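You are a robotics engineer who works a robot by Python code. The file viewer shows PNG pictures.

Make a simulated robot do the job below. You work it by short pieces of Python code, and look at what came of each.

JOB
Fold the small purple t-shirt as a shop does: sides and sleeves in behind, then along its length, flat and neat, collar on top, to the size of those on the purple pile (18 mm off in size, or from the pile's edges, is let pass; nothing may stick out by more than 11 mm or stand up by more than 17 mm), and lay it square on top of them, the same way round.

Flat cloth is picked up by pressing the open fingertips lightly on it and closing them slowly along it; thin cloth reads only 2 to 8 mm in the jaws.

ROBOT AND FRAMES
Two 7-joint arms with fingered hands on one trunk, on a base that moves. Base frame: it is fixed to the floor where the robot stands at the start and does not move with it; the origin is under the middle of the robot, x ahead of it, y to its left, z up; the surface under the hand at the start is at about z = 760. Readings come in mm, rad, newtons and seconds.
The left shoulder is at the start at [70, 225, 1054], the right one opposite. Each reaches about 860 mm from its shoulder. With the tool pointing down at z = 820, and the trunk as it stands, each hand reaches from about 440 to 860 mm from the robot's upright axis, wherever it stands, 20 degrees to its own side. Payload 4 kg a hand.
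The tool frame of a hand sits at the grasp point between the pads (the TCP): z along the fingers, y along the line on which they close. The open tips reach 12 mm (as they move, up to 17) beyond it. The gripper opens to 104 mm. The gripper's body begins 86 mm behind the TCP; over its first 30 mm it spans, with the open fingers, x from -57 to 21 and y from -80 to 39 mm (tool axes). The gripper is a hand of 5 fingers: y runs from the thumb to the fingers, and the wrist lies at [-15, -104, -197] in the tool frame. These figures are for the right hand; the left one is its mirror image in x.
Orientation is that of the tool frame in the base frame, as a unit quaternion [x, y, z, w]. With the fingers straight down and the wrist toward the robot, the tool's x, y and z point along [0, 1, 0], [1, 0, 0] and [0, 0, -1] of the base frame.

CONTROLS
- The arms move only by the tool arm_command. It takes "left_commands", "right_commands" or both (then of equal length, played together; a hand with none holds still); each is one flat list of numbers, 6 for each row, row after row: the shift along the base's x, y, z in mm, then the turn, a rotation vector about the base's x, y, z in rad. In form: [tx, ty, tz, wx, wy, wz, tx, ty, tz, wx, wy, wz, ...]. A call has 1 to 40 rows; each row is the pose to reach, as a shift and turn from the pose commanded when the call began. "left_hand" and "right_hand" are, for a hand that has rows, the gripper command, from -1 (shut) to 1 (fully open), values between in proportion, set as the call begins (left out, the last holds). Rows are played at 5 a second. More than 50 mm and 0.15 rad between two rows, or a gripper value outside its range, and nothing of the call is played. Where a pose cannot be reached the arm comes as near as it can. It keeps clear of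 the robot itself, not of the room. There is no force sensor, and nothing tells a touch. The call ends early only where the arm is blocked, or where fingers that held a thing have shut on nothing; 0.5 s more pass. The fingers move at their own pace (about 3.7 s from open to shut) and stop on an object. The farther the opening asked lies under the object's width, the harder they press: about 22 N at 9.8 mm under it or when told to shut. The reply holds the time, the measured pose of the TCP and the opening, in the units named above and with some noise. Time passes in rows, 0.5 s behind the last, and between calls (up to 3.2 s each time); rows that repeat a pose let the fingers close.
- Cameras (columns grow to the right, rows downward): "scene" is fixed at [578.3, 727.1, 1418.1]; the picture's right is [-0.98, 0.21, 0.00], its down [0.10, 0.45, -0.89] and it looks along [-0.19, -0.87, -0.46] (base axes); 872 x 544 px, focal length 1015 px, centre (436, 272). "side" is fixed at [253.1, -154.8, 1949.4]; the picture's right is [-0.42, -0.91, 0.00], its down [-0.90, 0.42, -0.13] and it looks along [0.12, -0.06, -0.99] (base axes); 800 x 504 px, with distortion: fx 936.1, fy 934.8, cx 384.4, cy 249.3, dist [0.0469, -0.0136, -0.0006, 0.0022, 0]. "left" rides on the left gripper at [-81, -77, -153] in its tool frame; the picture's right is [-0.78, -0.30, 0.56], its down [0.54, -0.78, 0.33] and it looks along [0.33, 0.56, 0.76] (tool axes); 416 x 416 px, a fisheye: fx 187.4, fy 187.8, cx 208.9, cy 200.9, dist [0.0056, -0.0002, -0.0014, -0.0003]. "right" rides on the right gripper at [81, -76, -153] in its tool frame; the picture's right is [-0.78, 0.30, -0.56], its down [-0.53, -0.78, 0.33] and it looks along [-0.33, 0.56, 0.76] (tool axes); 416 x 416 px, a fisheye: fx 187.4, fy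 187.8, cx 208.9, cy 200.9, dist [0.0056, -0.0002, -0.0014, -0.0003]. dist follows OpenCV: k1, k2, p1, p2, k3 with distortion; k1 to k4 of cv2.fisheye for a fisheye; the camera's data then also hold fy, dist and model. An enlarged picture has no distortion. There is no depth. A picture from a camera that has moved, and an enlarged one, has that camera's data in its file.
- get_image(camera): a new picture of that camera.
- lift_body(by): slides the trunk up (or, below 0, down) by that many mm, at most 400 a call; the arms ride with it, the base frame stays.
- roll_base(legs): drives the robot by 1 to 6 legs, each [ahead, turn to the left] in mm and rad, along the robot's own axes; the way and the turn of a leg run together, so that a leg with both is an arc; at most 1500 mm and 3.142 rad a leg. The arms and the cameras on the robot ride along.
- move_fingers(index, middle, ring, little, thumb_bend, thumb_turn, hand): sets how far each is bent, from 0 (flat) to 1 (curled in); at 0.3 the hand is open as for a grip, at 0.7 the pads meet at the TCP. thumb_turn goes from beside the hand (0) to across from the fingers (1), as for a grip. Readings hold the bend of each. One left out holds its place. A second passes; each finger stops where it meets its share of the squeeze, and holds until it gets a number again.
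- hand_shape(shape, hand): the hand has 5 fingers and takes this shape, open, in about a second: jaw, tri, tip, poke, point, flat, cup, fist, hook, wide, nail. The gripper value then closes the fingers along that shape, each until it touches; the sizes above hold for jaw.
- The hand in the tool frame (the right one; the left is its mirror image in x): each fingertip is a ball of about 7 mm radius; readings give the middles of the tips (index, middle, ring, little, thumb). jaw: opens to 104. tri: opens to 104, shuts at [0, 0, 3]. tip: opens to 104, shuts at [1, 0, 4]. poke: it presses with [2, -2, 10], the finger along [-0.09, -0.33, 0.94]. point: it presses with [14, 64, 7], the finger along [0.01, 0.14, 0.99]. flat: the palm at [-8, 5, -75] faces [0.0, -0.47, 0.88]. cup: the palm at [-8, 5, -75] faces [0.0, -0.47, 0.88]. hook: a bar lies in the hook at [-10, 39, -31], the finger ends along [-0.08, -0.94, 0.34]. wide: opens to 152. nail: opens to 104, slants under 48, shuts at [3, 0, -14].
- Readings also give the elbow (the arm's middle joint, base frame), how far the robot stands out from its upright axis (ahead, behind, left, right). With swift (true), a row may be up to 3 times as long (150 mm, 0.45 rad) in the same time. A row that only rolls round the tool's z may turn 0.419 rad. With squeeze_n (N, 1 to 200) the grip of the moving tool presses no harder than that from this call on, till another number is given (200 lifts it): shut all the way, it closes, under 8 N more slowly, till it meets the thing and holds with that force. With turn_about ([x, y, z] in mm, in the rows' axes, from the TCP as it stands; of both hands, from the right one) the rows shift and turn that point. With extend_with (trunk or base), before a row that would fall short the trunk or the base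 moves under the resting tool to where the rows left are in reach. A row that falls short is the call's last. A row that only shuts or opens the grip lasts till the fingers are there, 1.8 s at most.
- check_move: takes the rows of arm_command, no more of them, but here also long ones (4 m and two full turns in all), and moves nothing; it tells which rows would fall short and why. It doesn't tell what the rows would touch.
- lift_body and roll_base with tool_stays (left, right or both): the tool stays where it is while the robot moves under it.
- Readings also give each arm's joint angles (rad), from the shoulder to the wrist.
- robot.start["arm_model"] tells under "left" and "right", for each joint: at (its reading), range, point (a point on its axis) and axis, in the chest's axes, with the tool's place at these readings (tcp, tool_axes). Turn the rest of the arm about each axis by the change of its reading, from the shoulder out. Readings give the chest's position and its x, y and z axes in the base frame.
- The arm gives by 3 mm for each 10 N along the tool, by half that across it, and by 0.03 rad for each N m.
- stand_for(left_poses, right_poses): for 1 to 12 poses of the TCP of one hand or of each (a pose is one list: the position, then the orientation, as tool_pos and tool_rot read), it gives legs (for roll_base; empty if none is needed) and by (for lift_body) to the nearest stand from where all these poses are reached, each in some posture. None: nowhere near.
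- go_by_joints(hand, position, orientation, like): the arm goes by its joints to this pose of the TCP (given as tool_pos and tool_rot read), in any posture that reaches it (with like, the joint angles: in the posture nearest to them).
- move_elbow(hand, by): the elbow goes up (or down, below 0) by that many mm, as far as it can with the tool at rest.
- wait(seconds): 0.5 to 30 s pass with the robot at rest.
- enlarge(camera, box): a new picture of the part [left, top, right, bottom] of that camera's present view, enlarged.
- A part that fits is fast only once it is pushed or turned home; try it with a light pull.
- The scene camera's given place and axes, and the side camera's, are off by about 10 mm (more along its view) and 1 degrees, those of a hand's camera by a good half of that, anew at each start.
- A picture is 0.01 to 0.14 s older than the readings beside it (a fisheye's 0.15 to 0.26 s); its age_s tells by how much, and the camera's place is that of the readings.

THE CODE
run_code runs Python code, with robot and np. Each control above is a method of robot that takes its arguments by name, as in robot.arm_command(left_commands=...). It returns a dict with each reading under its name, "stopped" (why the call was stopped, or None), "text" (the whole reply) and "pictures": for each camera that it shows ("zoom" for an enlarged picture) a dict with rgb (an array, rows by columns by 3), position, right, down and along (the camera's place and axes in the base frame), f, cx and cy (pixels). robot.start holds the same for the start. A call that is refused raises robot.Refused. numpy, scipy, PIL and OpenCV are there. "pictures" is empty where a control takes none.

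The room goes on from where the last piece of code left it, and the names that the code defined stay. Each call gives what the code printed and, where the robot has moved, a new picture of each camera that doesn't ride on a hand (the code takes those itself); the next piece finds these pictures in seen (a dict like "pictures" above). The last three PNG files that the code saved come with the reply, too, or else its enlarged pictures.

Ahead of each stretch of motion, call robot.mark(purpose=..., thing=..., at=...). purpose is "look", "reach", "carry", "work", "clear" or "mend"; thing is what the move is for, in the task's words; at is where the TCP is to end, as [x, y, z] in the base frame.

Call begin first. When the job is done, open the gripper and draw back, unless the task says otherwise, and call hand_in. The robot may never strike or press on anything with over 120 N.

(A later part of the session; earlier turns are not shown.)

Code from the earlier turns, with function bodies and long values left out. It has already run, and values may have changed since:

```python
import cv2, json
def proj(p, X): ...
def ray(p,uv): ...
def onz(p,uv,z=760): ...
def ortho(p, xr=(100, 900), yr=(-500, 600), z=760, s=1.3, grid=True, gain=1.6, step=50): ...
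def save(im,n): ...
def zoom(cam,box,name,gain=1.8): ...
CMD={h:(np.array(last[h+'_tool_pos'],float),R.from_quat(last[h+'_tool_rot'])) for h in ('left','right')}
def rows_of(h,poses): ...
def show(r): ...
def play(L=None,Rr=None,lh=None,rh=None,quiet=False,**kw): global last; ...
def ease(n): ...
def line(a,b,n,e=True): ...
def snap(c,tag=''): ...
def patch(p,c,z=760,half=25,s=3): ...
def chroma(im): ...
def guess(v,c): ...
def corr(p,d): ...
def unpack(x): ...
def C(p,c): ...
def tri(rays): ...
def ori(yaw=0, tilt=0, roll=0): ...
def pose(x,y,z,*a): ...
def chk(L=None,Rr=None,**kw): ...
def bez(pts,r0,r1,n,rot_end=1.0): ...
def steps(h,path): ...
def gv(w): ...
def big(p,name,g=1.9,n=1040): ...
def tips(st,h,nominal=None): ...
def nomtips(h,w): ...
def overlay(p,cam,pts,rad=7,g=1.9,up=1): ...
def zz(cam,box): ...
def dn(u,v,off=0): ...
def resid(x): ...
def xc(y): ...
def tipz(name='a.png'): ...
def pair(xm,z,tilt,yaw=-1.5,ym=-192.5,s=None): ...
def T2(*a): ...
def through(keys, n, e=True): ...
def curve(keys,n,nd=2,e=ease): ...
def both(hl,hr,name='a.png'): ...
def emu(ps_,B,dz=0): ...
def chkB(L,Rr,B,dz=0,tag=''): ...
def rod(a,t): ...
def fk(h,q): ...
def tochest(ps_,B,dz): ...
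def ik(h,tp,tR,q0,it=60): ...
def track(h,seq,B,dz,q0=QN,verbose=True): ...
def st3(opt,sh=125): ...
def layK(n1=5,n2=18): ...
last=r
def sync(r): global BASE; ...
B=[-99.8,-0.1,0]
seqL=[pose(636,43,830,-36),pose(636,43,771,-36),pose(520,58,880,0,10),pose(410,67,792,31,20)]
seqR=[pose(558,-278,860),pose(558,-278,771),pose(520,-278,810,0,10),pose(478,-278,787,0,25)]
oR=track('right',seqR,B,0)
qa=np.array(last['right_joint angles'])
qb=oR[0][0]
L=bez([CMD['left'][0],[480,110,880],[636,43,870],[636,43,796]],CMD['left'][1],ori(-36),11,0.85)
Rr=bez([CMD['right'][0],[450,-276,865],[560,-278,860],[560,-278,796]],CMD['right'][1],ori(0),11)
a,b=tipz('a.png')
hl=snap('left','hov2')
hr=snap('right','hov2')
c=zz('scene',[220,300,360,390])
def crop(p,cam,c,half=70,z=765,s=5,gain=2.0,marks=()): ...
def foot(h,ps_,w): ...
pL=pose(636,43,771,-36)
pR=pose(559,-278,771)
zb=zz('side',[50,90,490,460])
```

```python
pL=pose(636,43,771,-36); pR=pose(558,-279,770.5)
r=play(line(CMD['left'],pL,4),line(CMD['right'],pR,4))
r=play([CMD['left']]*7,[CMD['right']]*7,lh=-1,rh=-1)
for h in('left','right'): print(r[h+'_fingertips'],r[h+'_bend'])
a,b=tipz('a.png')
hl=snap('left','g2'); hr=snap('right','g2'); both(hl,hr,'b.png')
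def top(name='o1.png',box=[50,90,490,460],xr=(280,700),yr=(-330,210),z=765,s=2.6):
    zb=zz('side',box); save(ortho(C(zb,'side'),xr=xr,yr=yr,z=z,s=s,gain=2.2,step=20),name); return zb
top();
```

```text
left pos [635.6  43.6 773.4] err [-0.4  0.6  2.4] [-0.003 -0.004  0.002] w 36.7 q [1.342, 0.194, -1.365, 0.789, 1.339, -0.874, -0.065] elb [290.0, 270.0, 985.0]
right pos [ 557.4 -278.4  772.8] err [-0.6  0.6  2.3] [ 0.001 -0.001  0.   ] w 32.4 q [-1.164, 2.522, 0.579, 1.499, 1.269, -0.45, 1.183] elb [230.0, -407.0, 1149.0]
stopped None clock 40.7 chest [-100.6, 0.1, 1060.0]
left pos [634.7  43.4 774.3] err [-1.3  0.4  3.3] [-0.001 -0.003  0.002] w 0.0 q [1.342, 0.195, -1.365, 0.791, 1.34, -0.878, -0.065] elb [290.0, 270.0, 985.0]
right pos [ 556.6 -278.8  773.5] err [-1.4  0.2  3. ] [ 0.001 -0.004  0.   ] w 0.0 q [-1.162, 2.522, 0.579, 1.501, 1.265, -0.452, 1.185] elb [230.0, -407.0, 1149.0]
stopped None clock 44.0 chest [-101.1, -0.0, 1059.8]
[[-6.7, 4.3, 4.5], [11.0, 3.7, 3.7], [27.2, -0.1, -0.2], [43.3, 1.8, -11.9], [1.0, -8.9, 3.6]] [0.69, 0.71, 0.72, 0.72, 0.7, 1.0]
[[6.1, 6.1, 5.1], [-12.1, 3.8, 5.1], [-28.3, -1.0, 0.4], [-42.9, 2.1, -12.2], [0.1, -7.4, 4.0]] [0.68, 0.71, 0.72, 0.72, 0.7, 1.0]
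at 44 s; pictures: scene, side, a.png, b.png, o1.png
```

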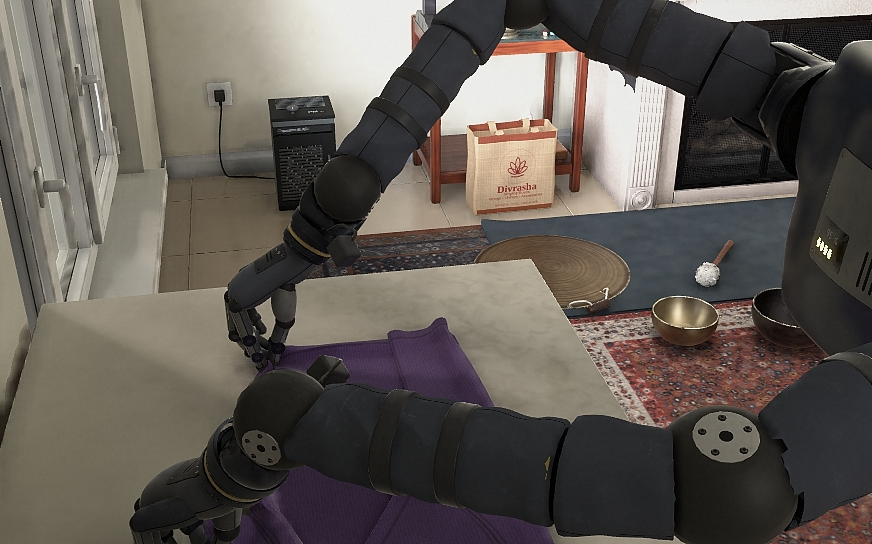

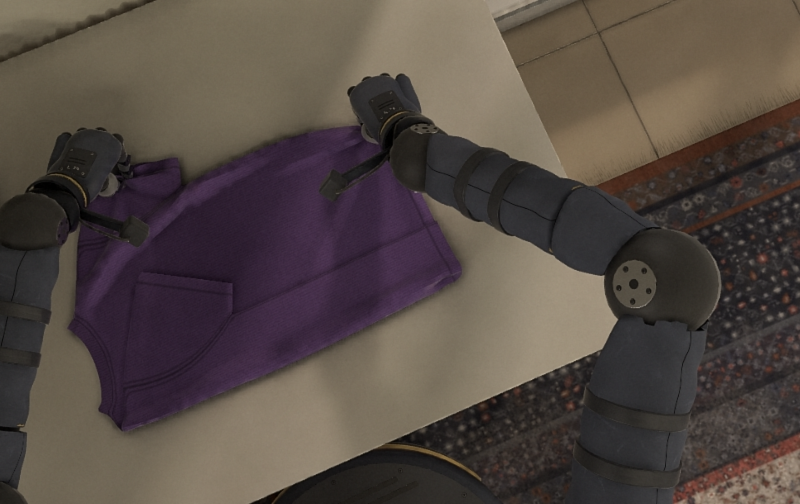

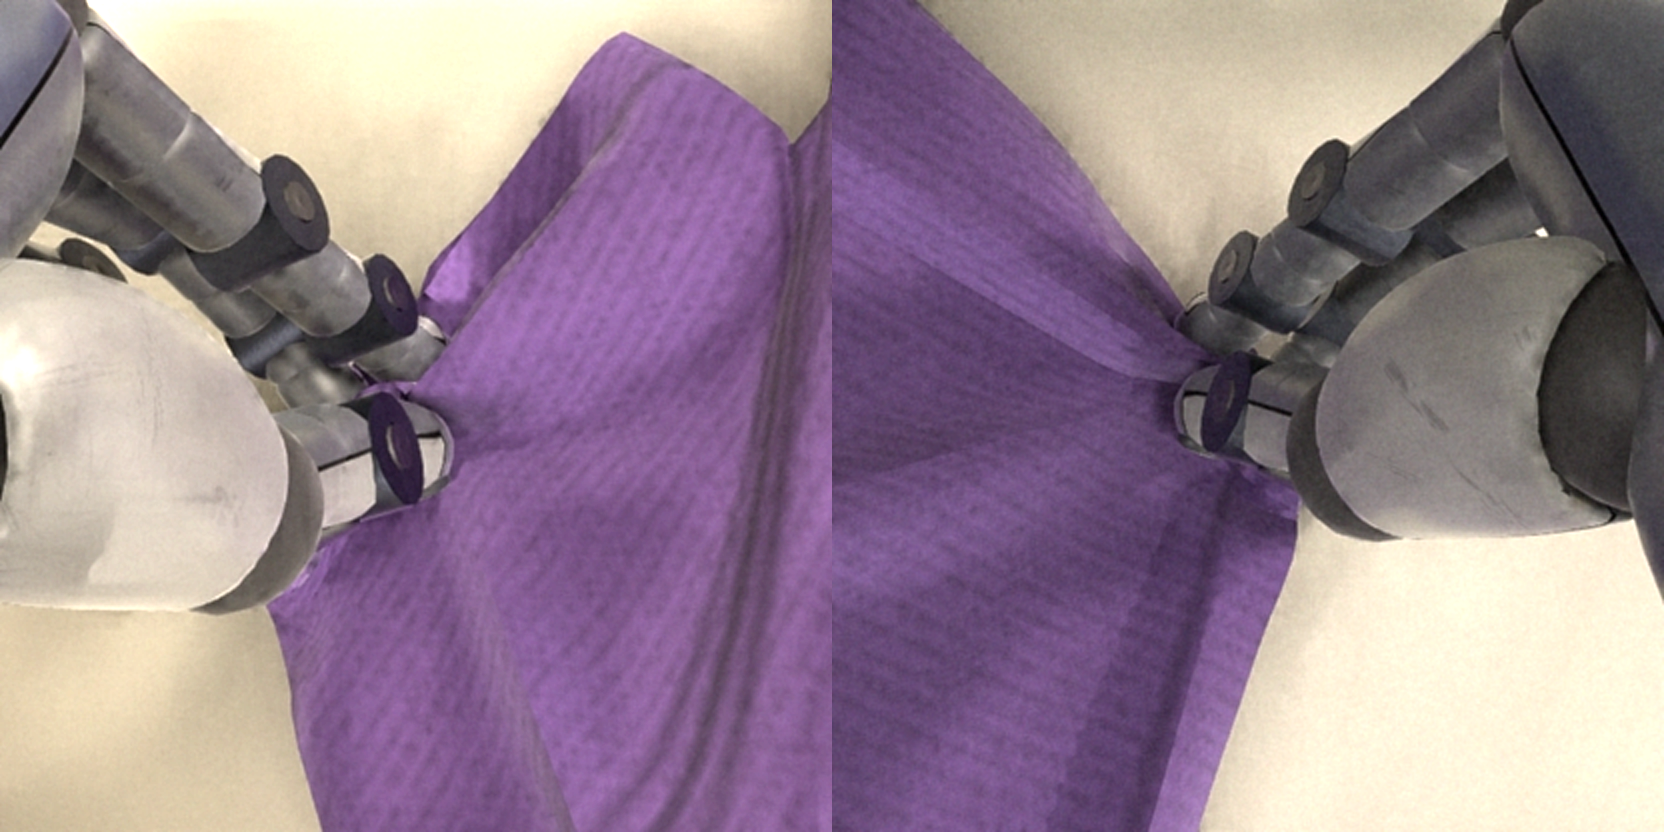

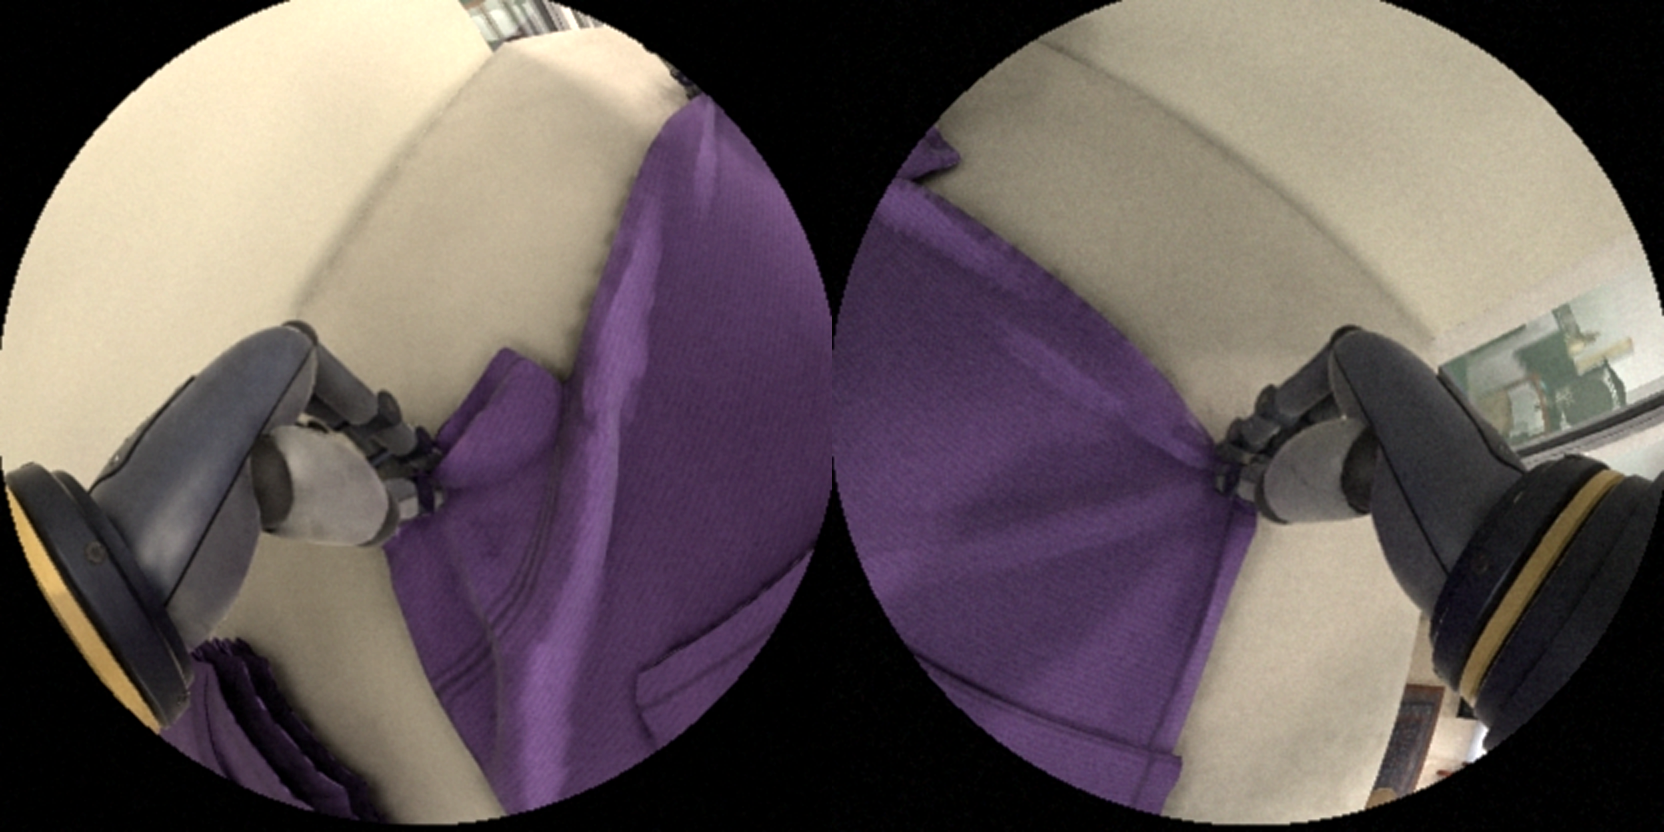

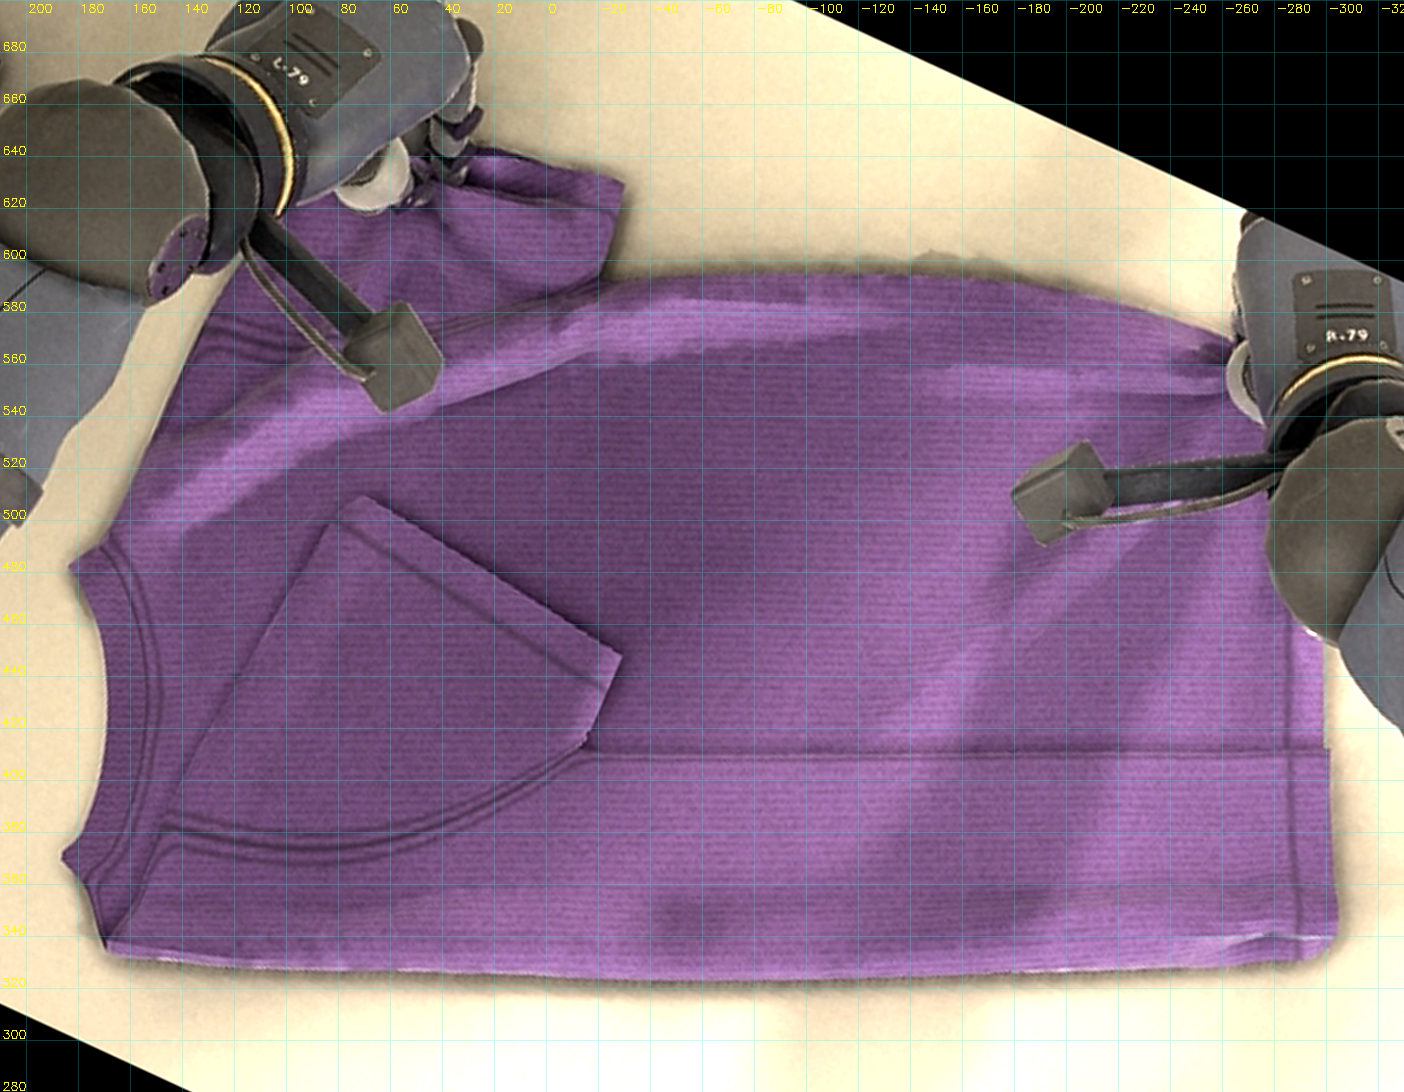

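```python
robot.mark(purpose='work',thing='purple t-shirt: fold the second side and sleeve onto the back',at=[416,58,794])
n=18; T=ease(n); L=[];Rr=[]
for t in T:
    th=np.pi*t; c=(1-np.cos(th))/2
    L.append(pose(636+(417-636)*c,43+15*min(1,t*1.6),773+(795-773)*t+92*np.sin(th),-36+60*c,20*t))
    Rr.append(pose(558+(494-558)*c,-279,773+(790-773)*t+30*np.sin(th),0,25*t))
print(steps('left',L),steps('right',Rr)); t=chk(L,Rr)
if t.startswith('every'):
    r=play(L,Rr)
    hl=snap('left','f2'); hr=snap('right','f2'); both(hl,hr,'b.png'); top()
    c=zz('scene',[220,290,600,544]); save(np.clip(c['rgb']*2.0,0,255).astype(np.uint8),'z1.png')
```

```text
(np.float64(24.6), 0.119) (np.float64(7.4), 0.031)
every row is in reach
left fingertips at the last pose, as now bent (base frame): [[424.0, 54.0, 793.0], [416.0, 71.0, 793.0], [405.0, 83.0, 795.0], [397.0, 97.0, 807.0], [409.0, 57.0, 788.0]]
right fingertips at the last pose, as now bent (base frame): [[501.0, -272.0, 789.0], [498.0, -291.0, 787.0], [492.0, -307.0, 790.0], [490.0, -322.0, 802.0], [488.0, -279.0, 784.0]]
left pos [416.2  58.6 795.8] err [-0.8  0.6  0.8] [ 0.001  0.004 -0.003] w 0.0 q [1.283, 0.335, -1.656, 1.997, 0.342, -1.976, 1.918] elb [274.0, 315.0, 963.0]
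right pos [ 493.1 -278.9  790.7] err [-0.9  0.1  0.7] [ 0.001 -0.001  0.   ] w 0.0 q [-1.145, 2.244, 0.538, 2.014, -0.007, -0.834, 2.142] elb [172.0, -476.0, 1128.0]
stopped None clock 48.7 chest [-99.8, -0.2, 1059.8]
at 49 s; pictures: scene, side, b.png, o1.png, z1.png
```

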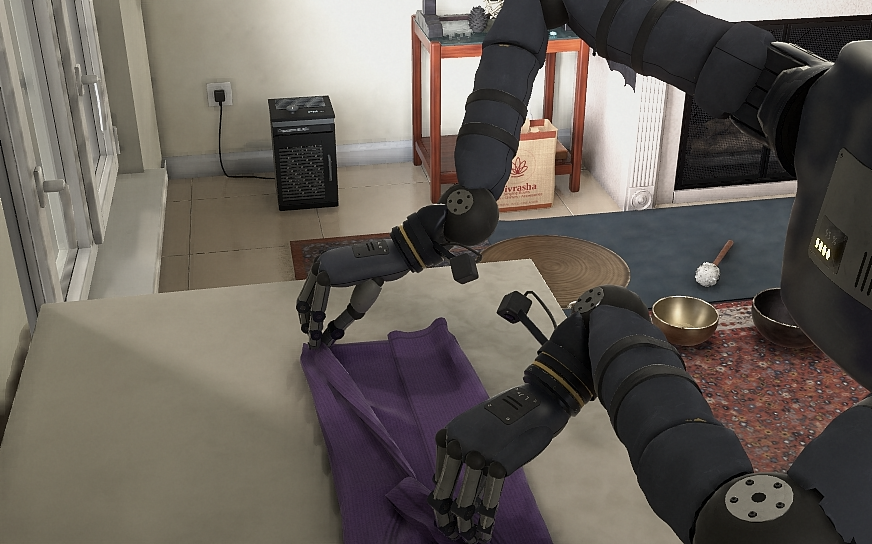

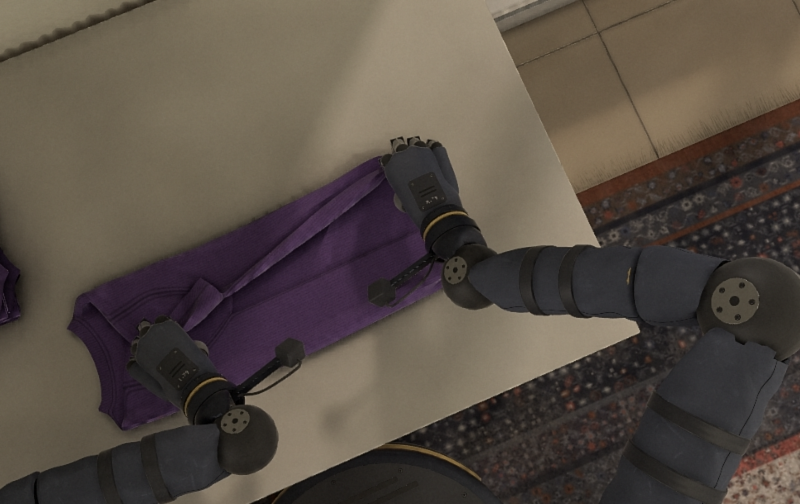

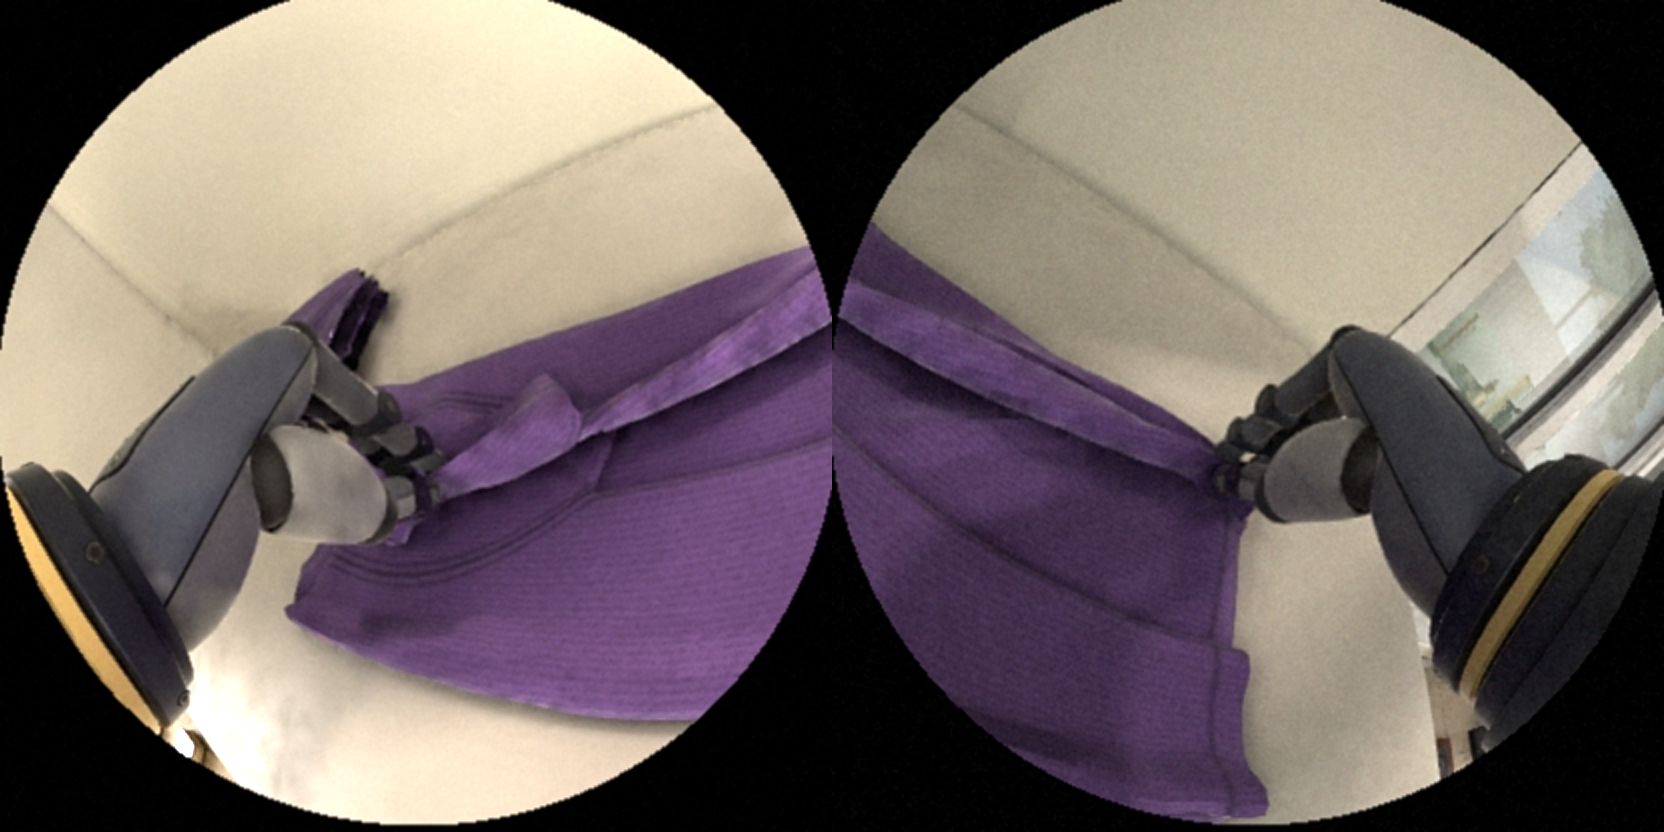

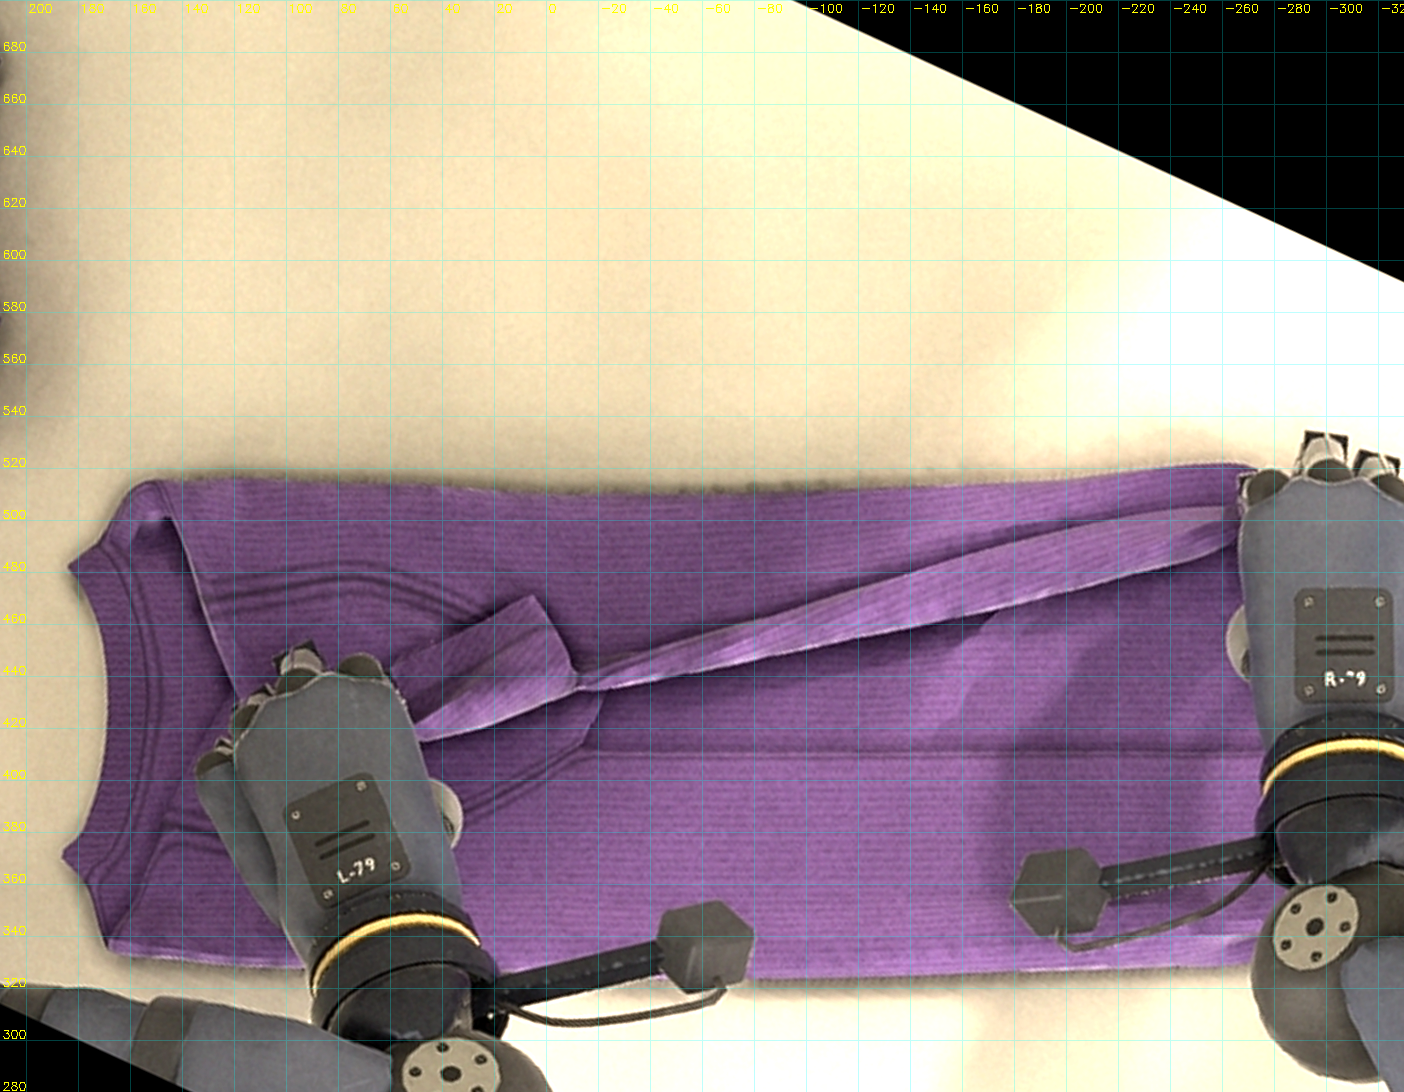

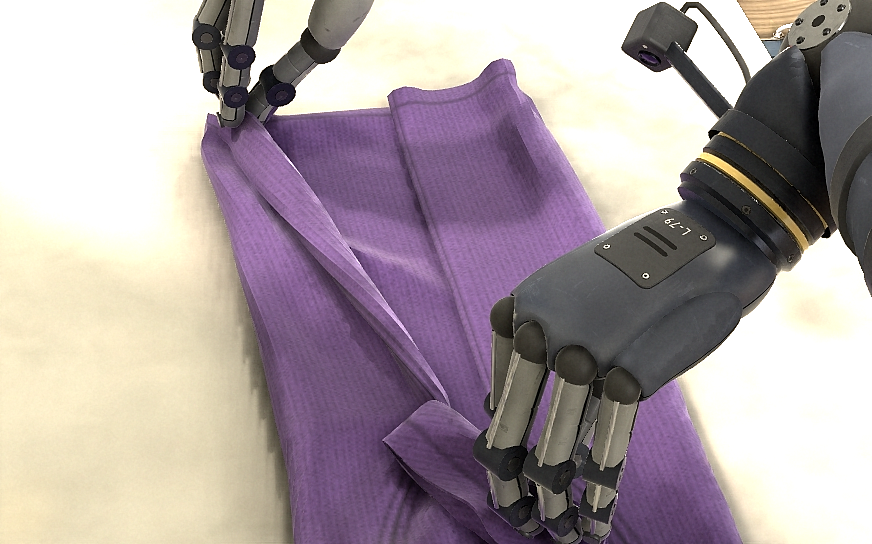

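```python
r=play(line(CMD['left'],pose(435,56,796,22,20),4),line(CMD['right'],pose(499,-278,789,0,25),4))
top(); tipz('a.png');
```

```text
left pos [434.   56.9 796.7] err [-1.   0.9  0.7] [ 0.001 -0.001  0.005] w 0.0 q [1.293, 0.342, -1.655, 1.955, 0.333, -1.908, 1.881] elb [275.0, 318.0, 967.0]
right pos [ 498.  -277.8  790. ] err [-1.   0.2  1. ] [ 0.001 -0.001  0.   ] w 0.0 q [-1.121, 2.295, 0.489, 1.995, -0.017, -0.827, 2.21] elb [182.0, -466.0, 1138.0]
stopped None clock 50.1 chest [-99.8, -0.2, 1060.2]
at 50 s; pictures: scene, side, o1.png, a.png
```

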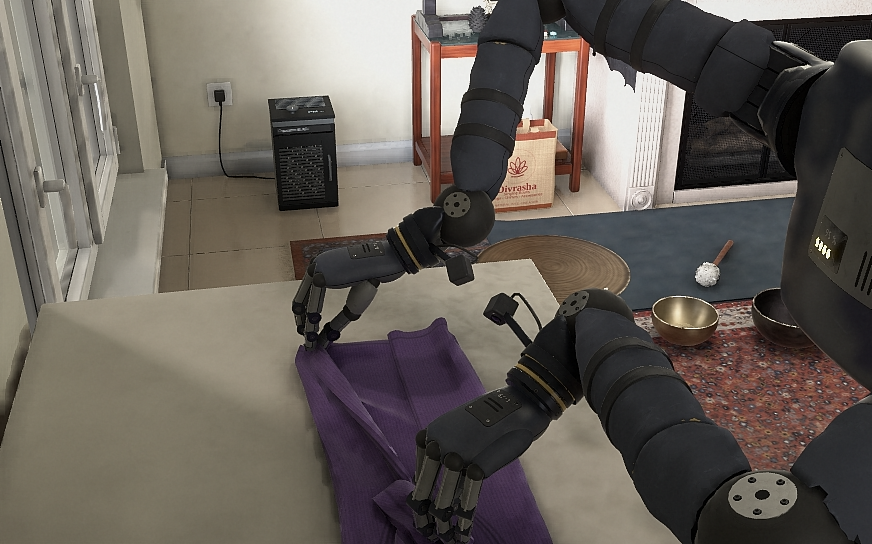

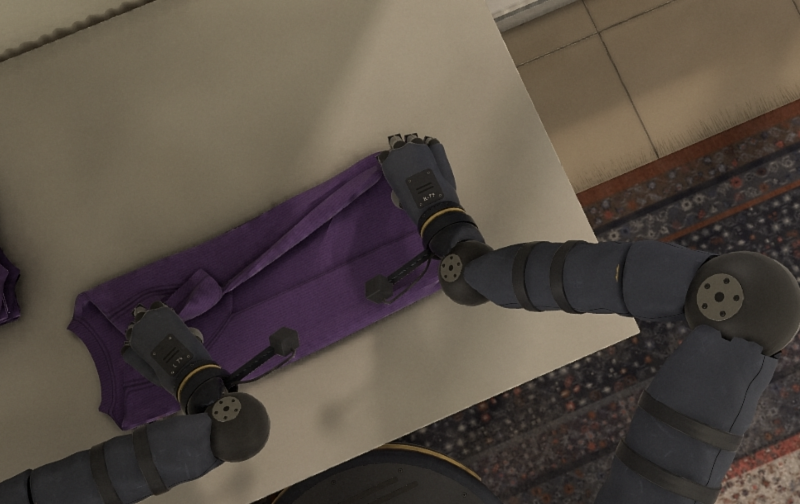

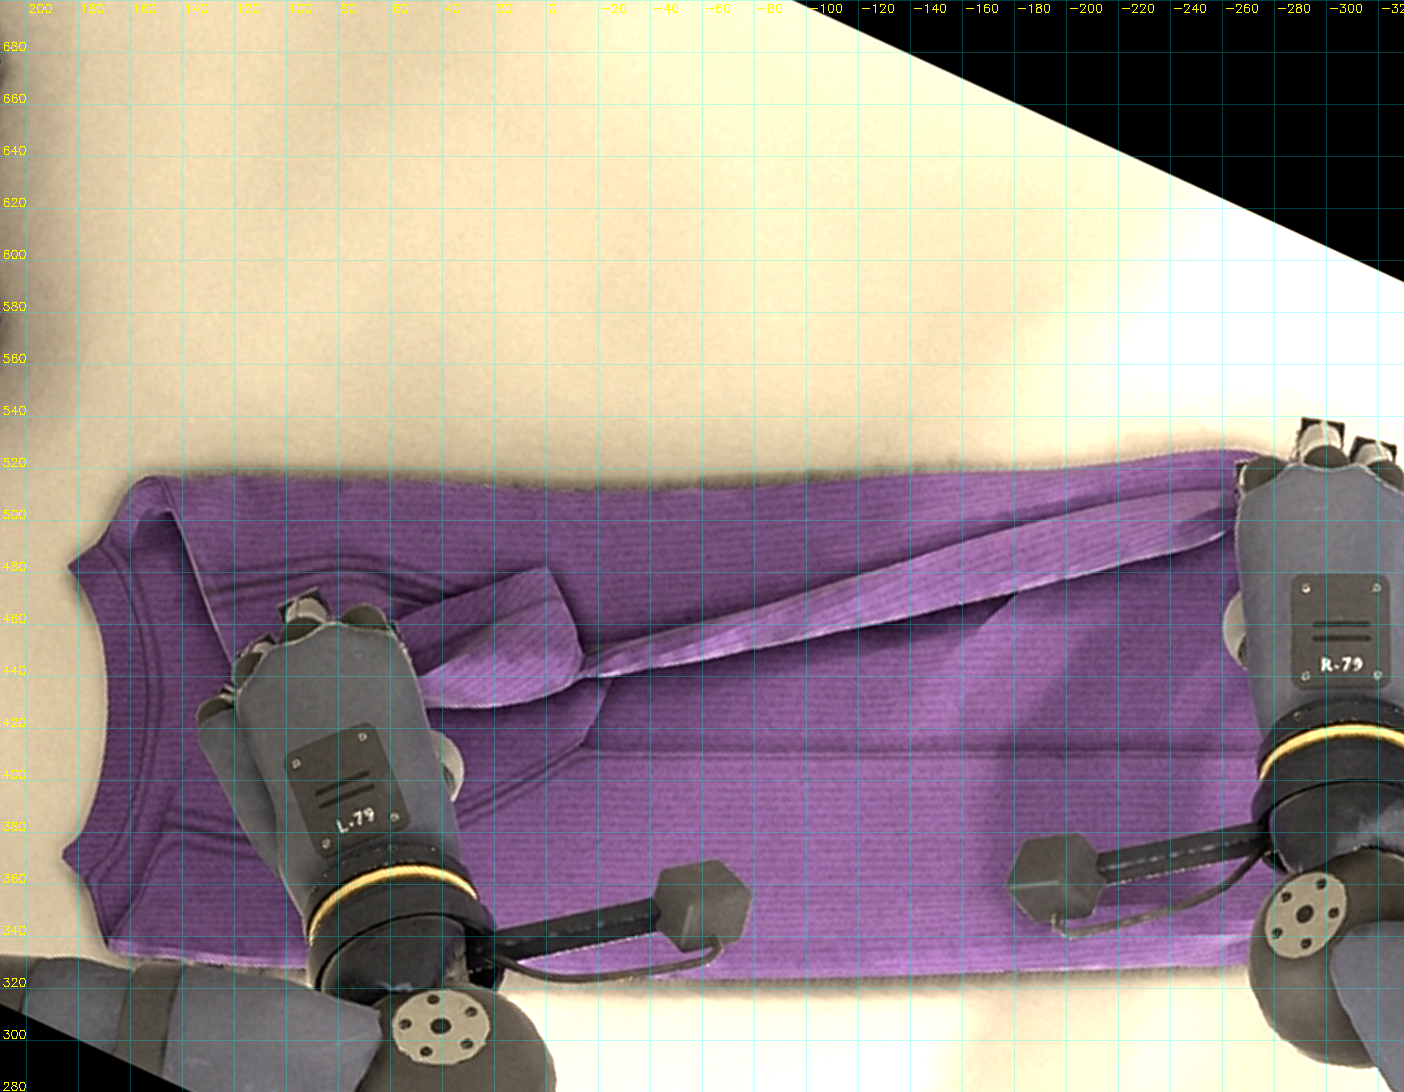

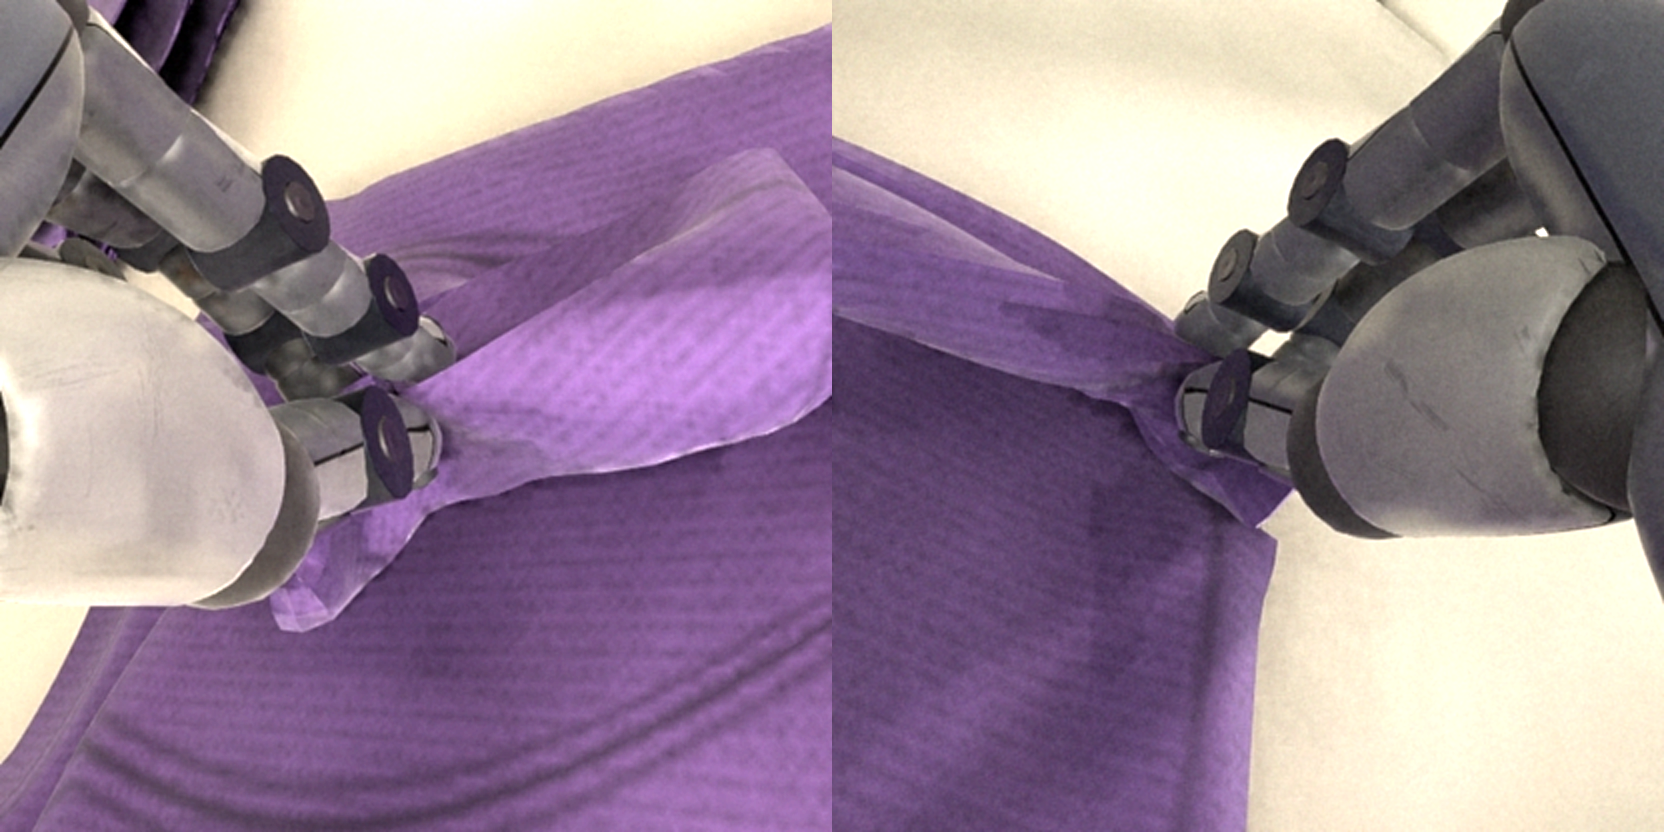

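```python
robot.mark(purpose='mend',thing='purple t-shirt: widen the second side fold at the shoulder',at=[436,57,797])
K=curve([[435,796,22,20],[462,838,15,16],[500,868,6,12],[522,874,0,10]],6); K2=curve([[522,874,0,10],[490,864,8,13],[455,832,17,17],[437,797,22,20]],7)
L=[pose(k[0],56.5,k[1],k[2],k[3]) for k in np.vstack([K,K2])]
w=np.r_[ease(6),1-ease(7)]
Rr=[pose(499+12*u,-278,789+12*u,0,25-8*u) for u in w]
print(steps('left',L)); t=chk(L,Rr)
if t.startswith('every'):
    r=play(L,Rr); top(); hl=snap('left','f2'); hr=snap('right','f2'); both(hl,hr,'b.png')
```

```text
(np.float64(25.9), 0.088)
every row is in reach
left fingertips at the last pose, as now bent (base frame): [[443.0, 52.0, 795.0], [438.0, 70.0, 795.0], [426.0, 82.0, 797.0], [418.0, 96.0, 809.0], [429.0, 57.0, 792.0]]
right fingertips at the last pose, as now bent (base frame): [[506.0, -271.0, 788.0], [503.0, -290.0, 786.0], [497.0, -306.0, 789.0], [495.0, -321.0, 801.0], [494.0, -278.0, 783.0]]
left pos [436.5  56.9 797.6] err [-0.5  0.4  0.6] [-0.    -0.005  0.   ] w 0.0 q [1.304, 0.346, -1.658, 1.955, 0.339, -1.897, 1.883] elb [275.0, 319.0, 969.0]
right pos [ 498.3 -277.2  789.9] err [-0.7  0.8  0.9] [-0.002 -0.001  0.004] w 0.0 q [-1.121, 2.292, 0.494, 1.997, -0.012, -0.827, 2.196] elb [181.0, -466.0, 1136.0]
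stopped None clock 53.1 chest [-99.6, -0.2, 1059.1]
at 53 s; pictures: scene, side, o1.png, b.png
```

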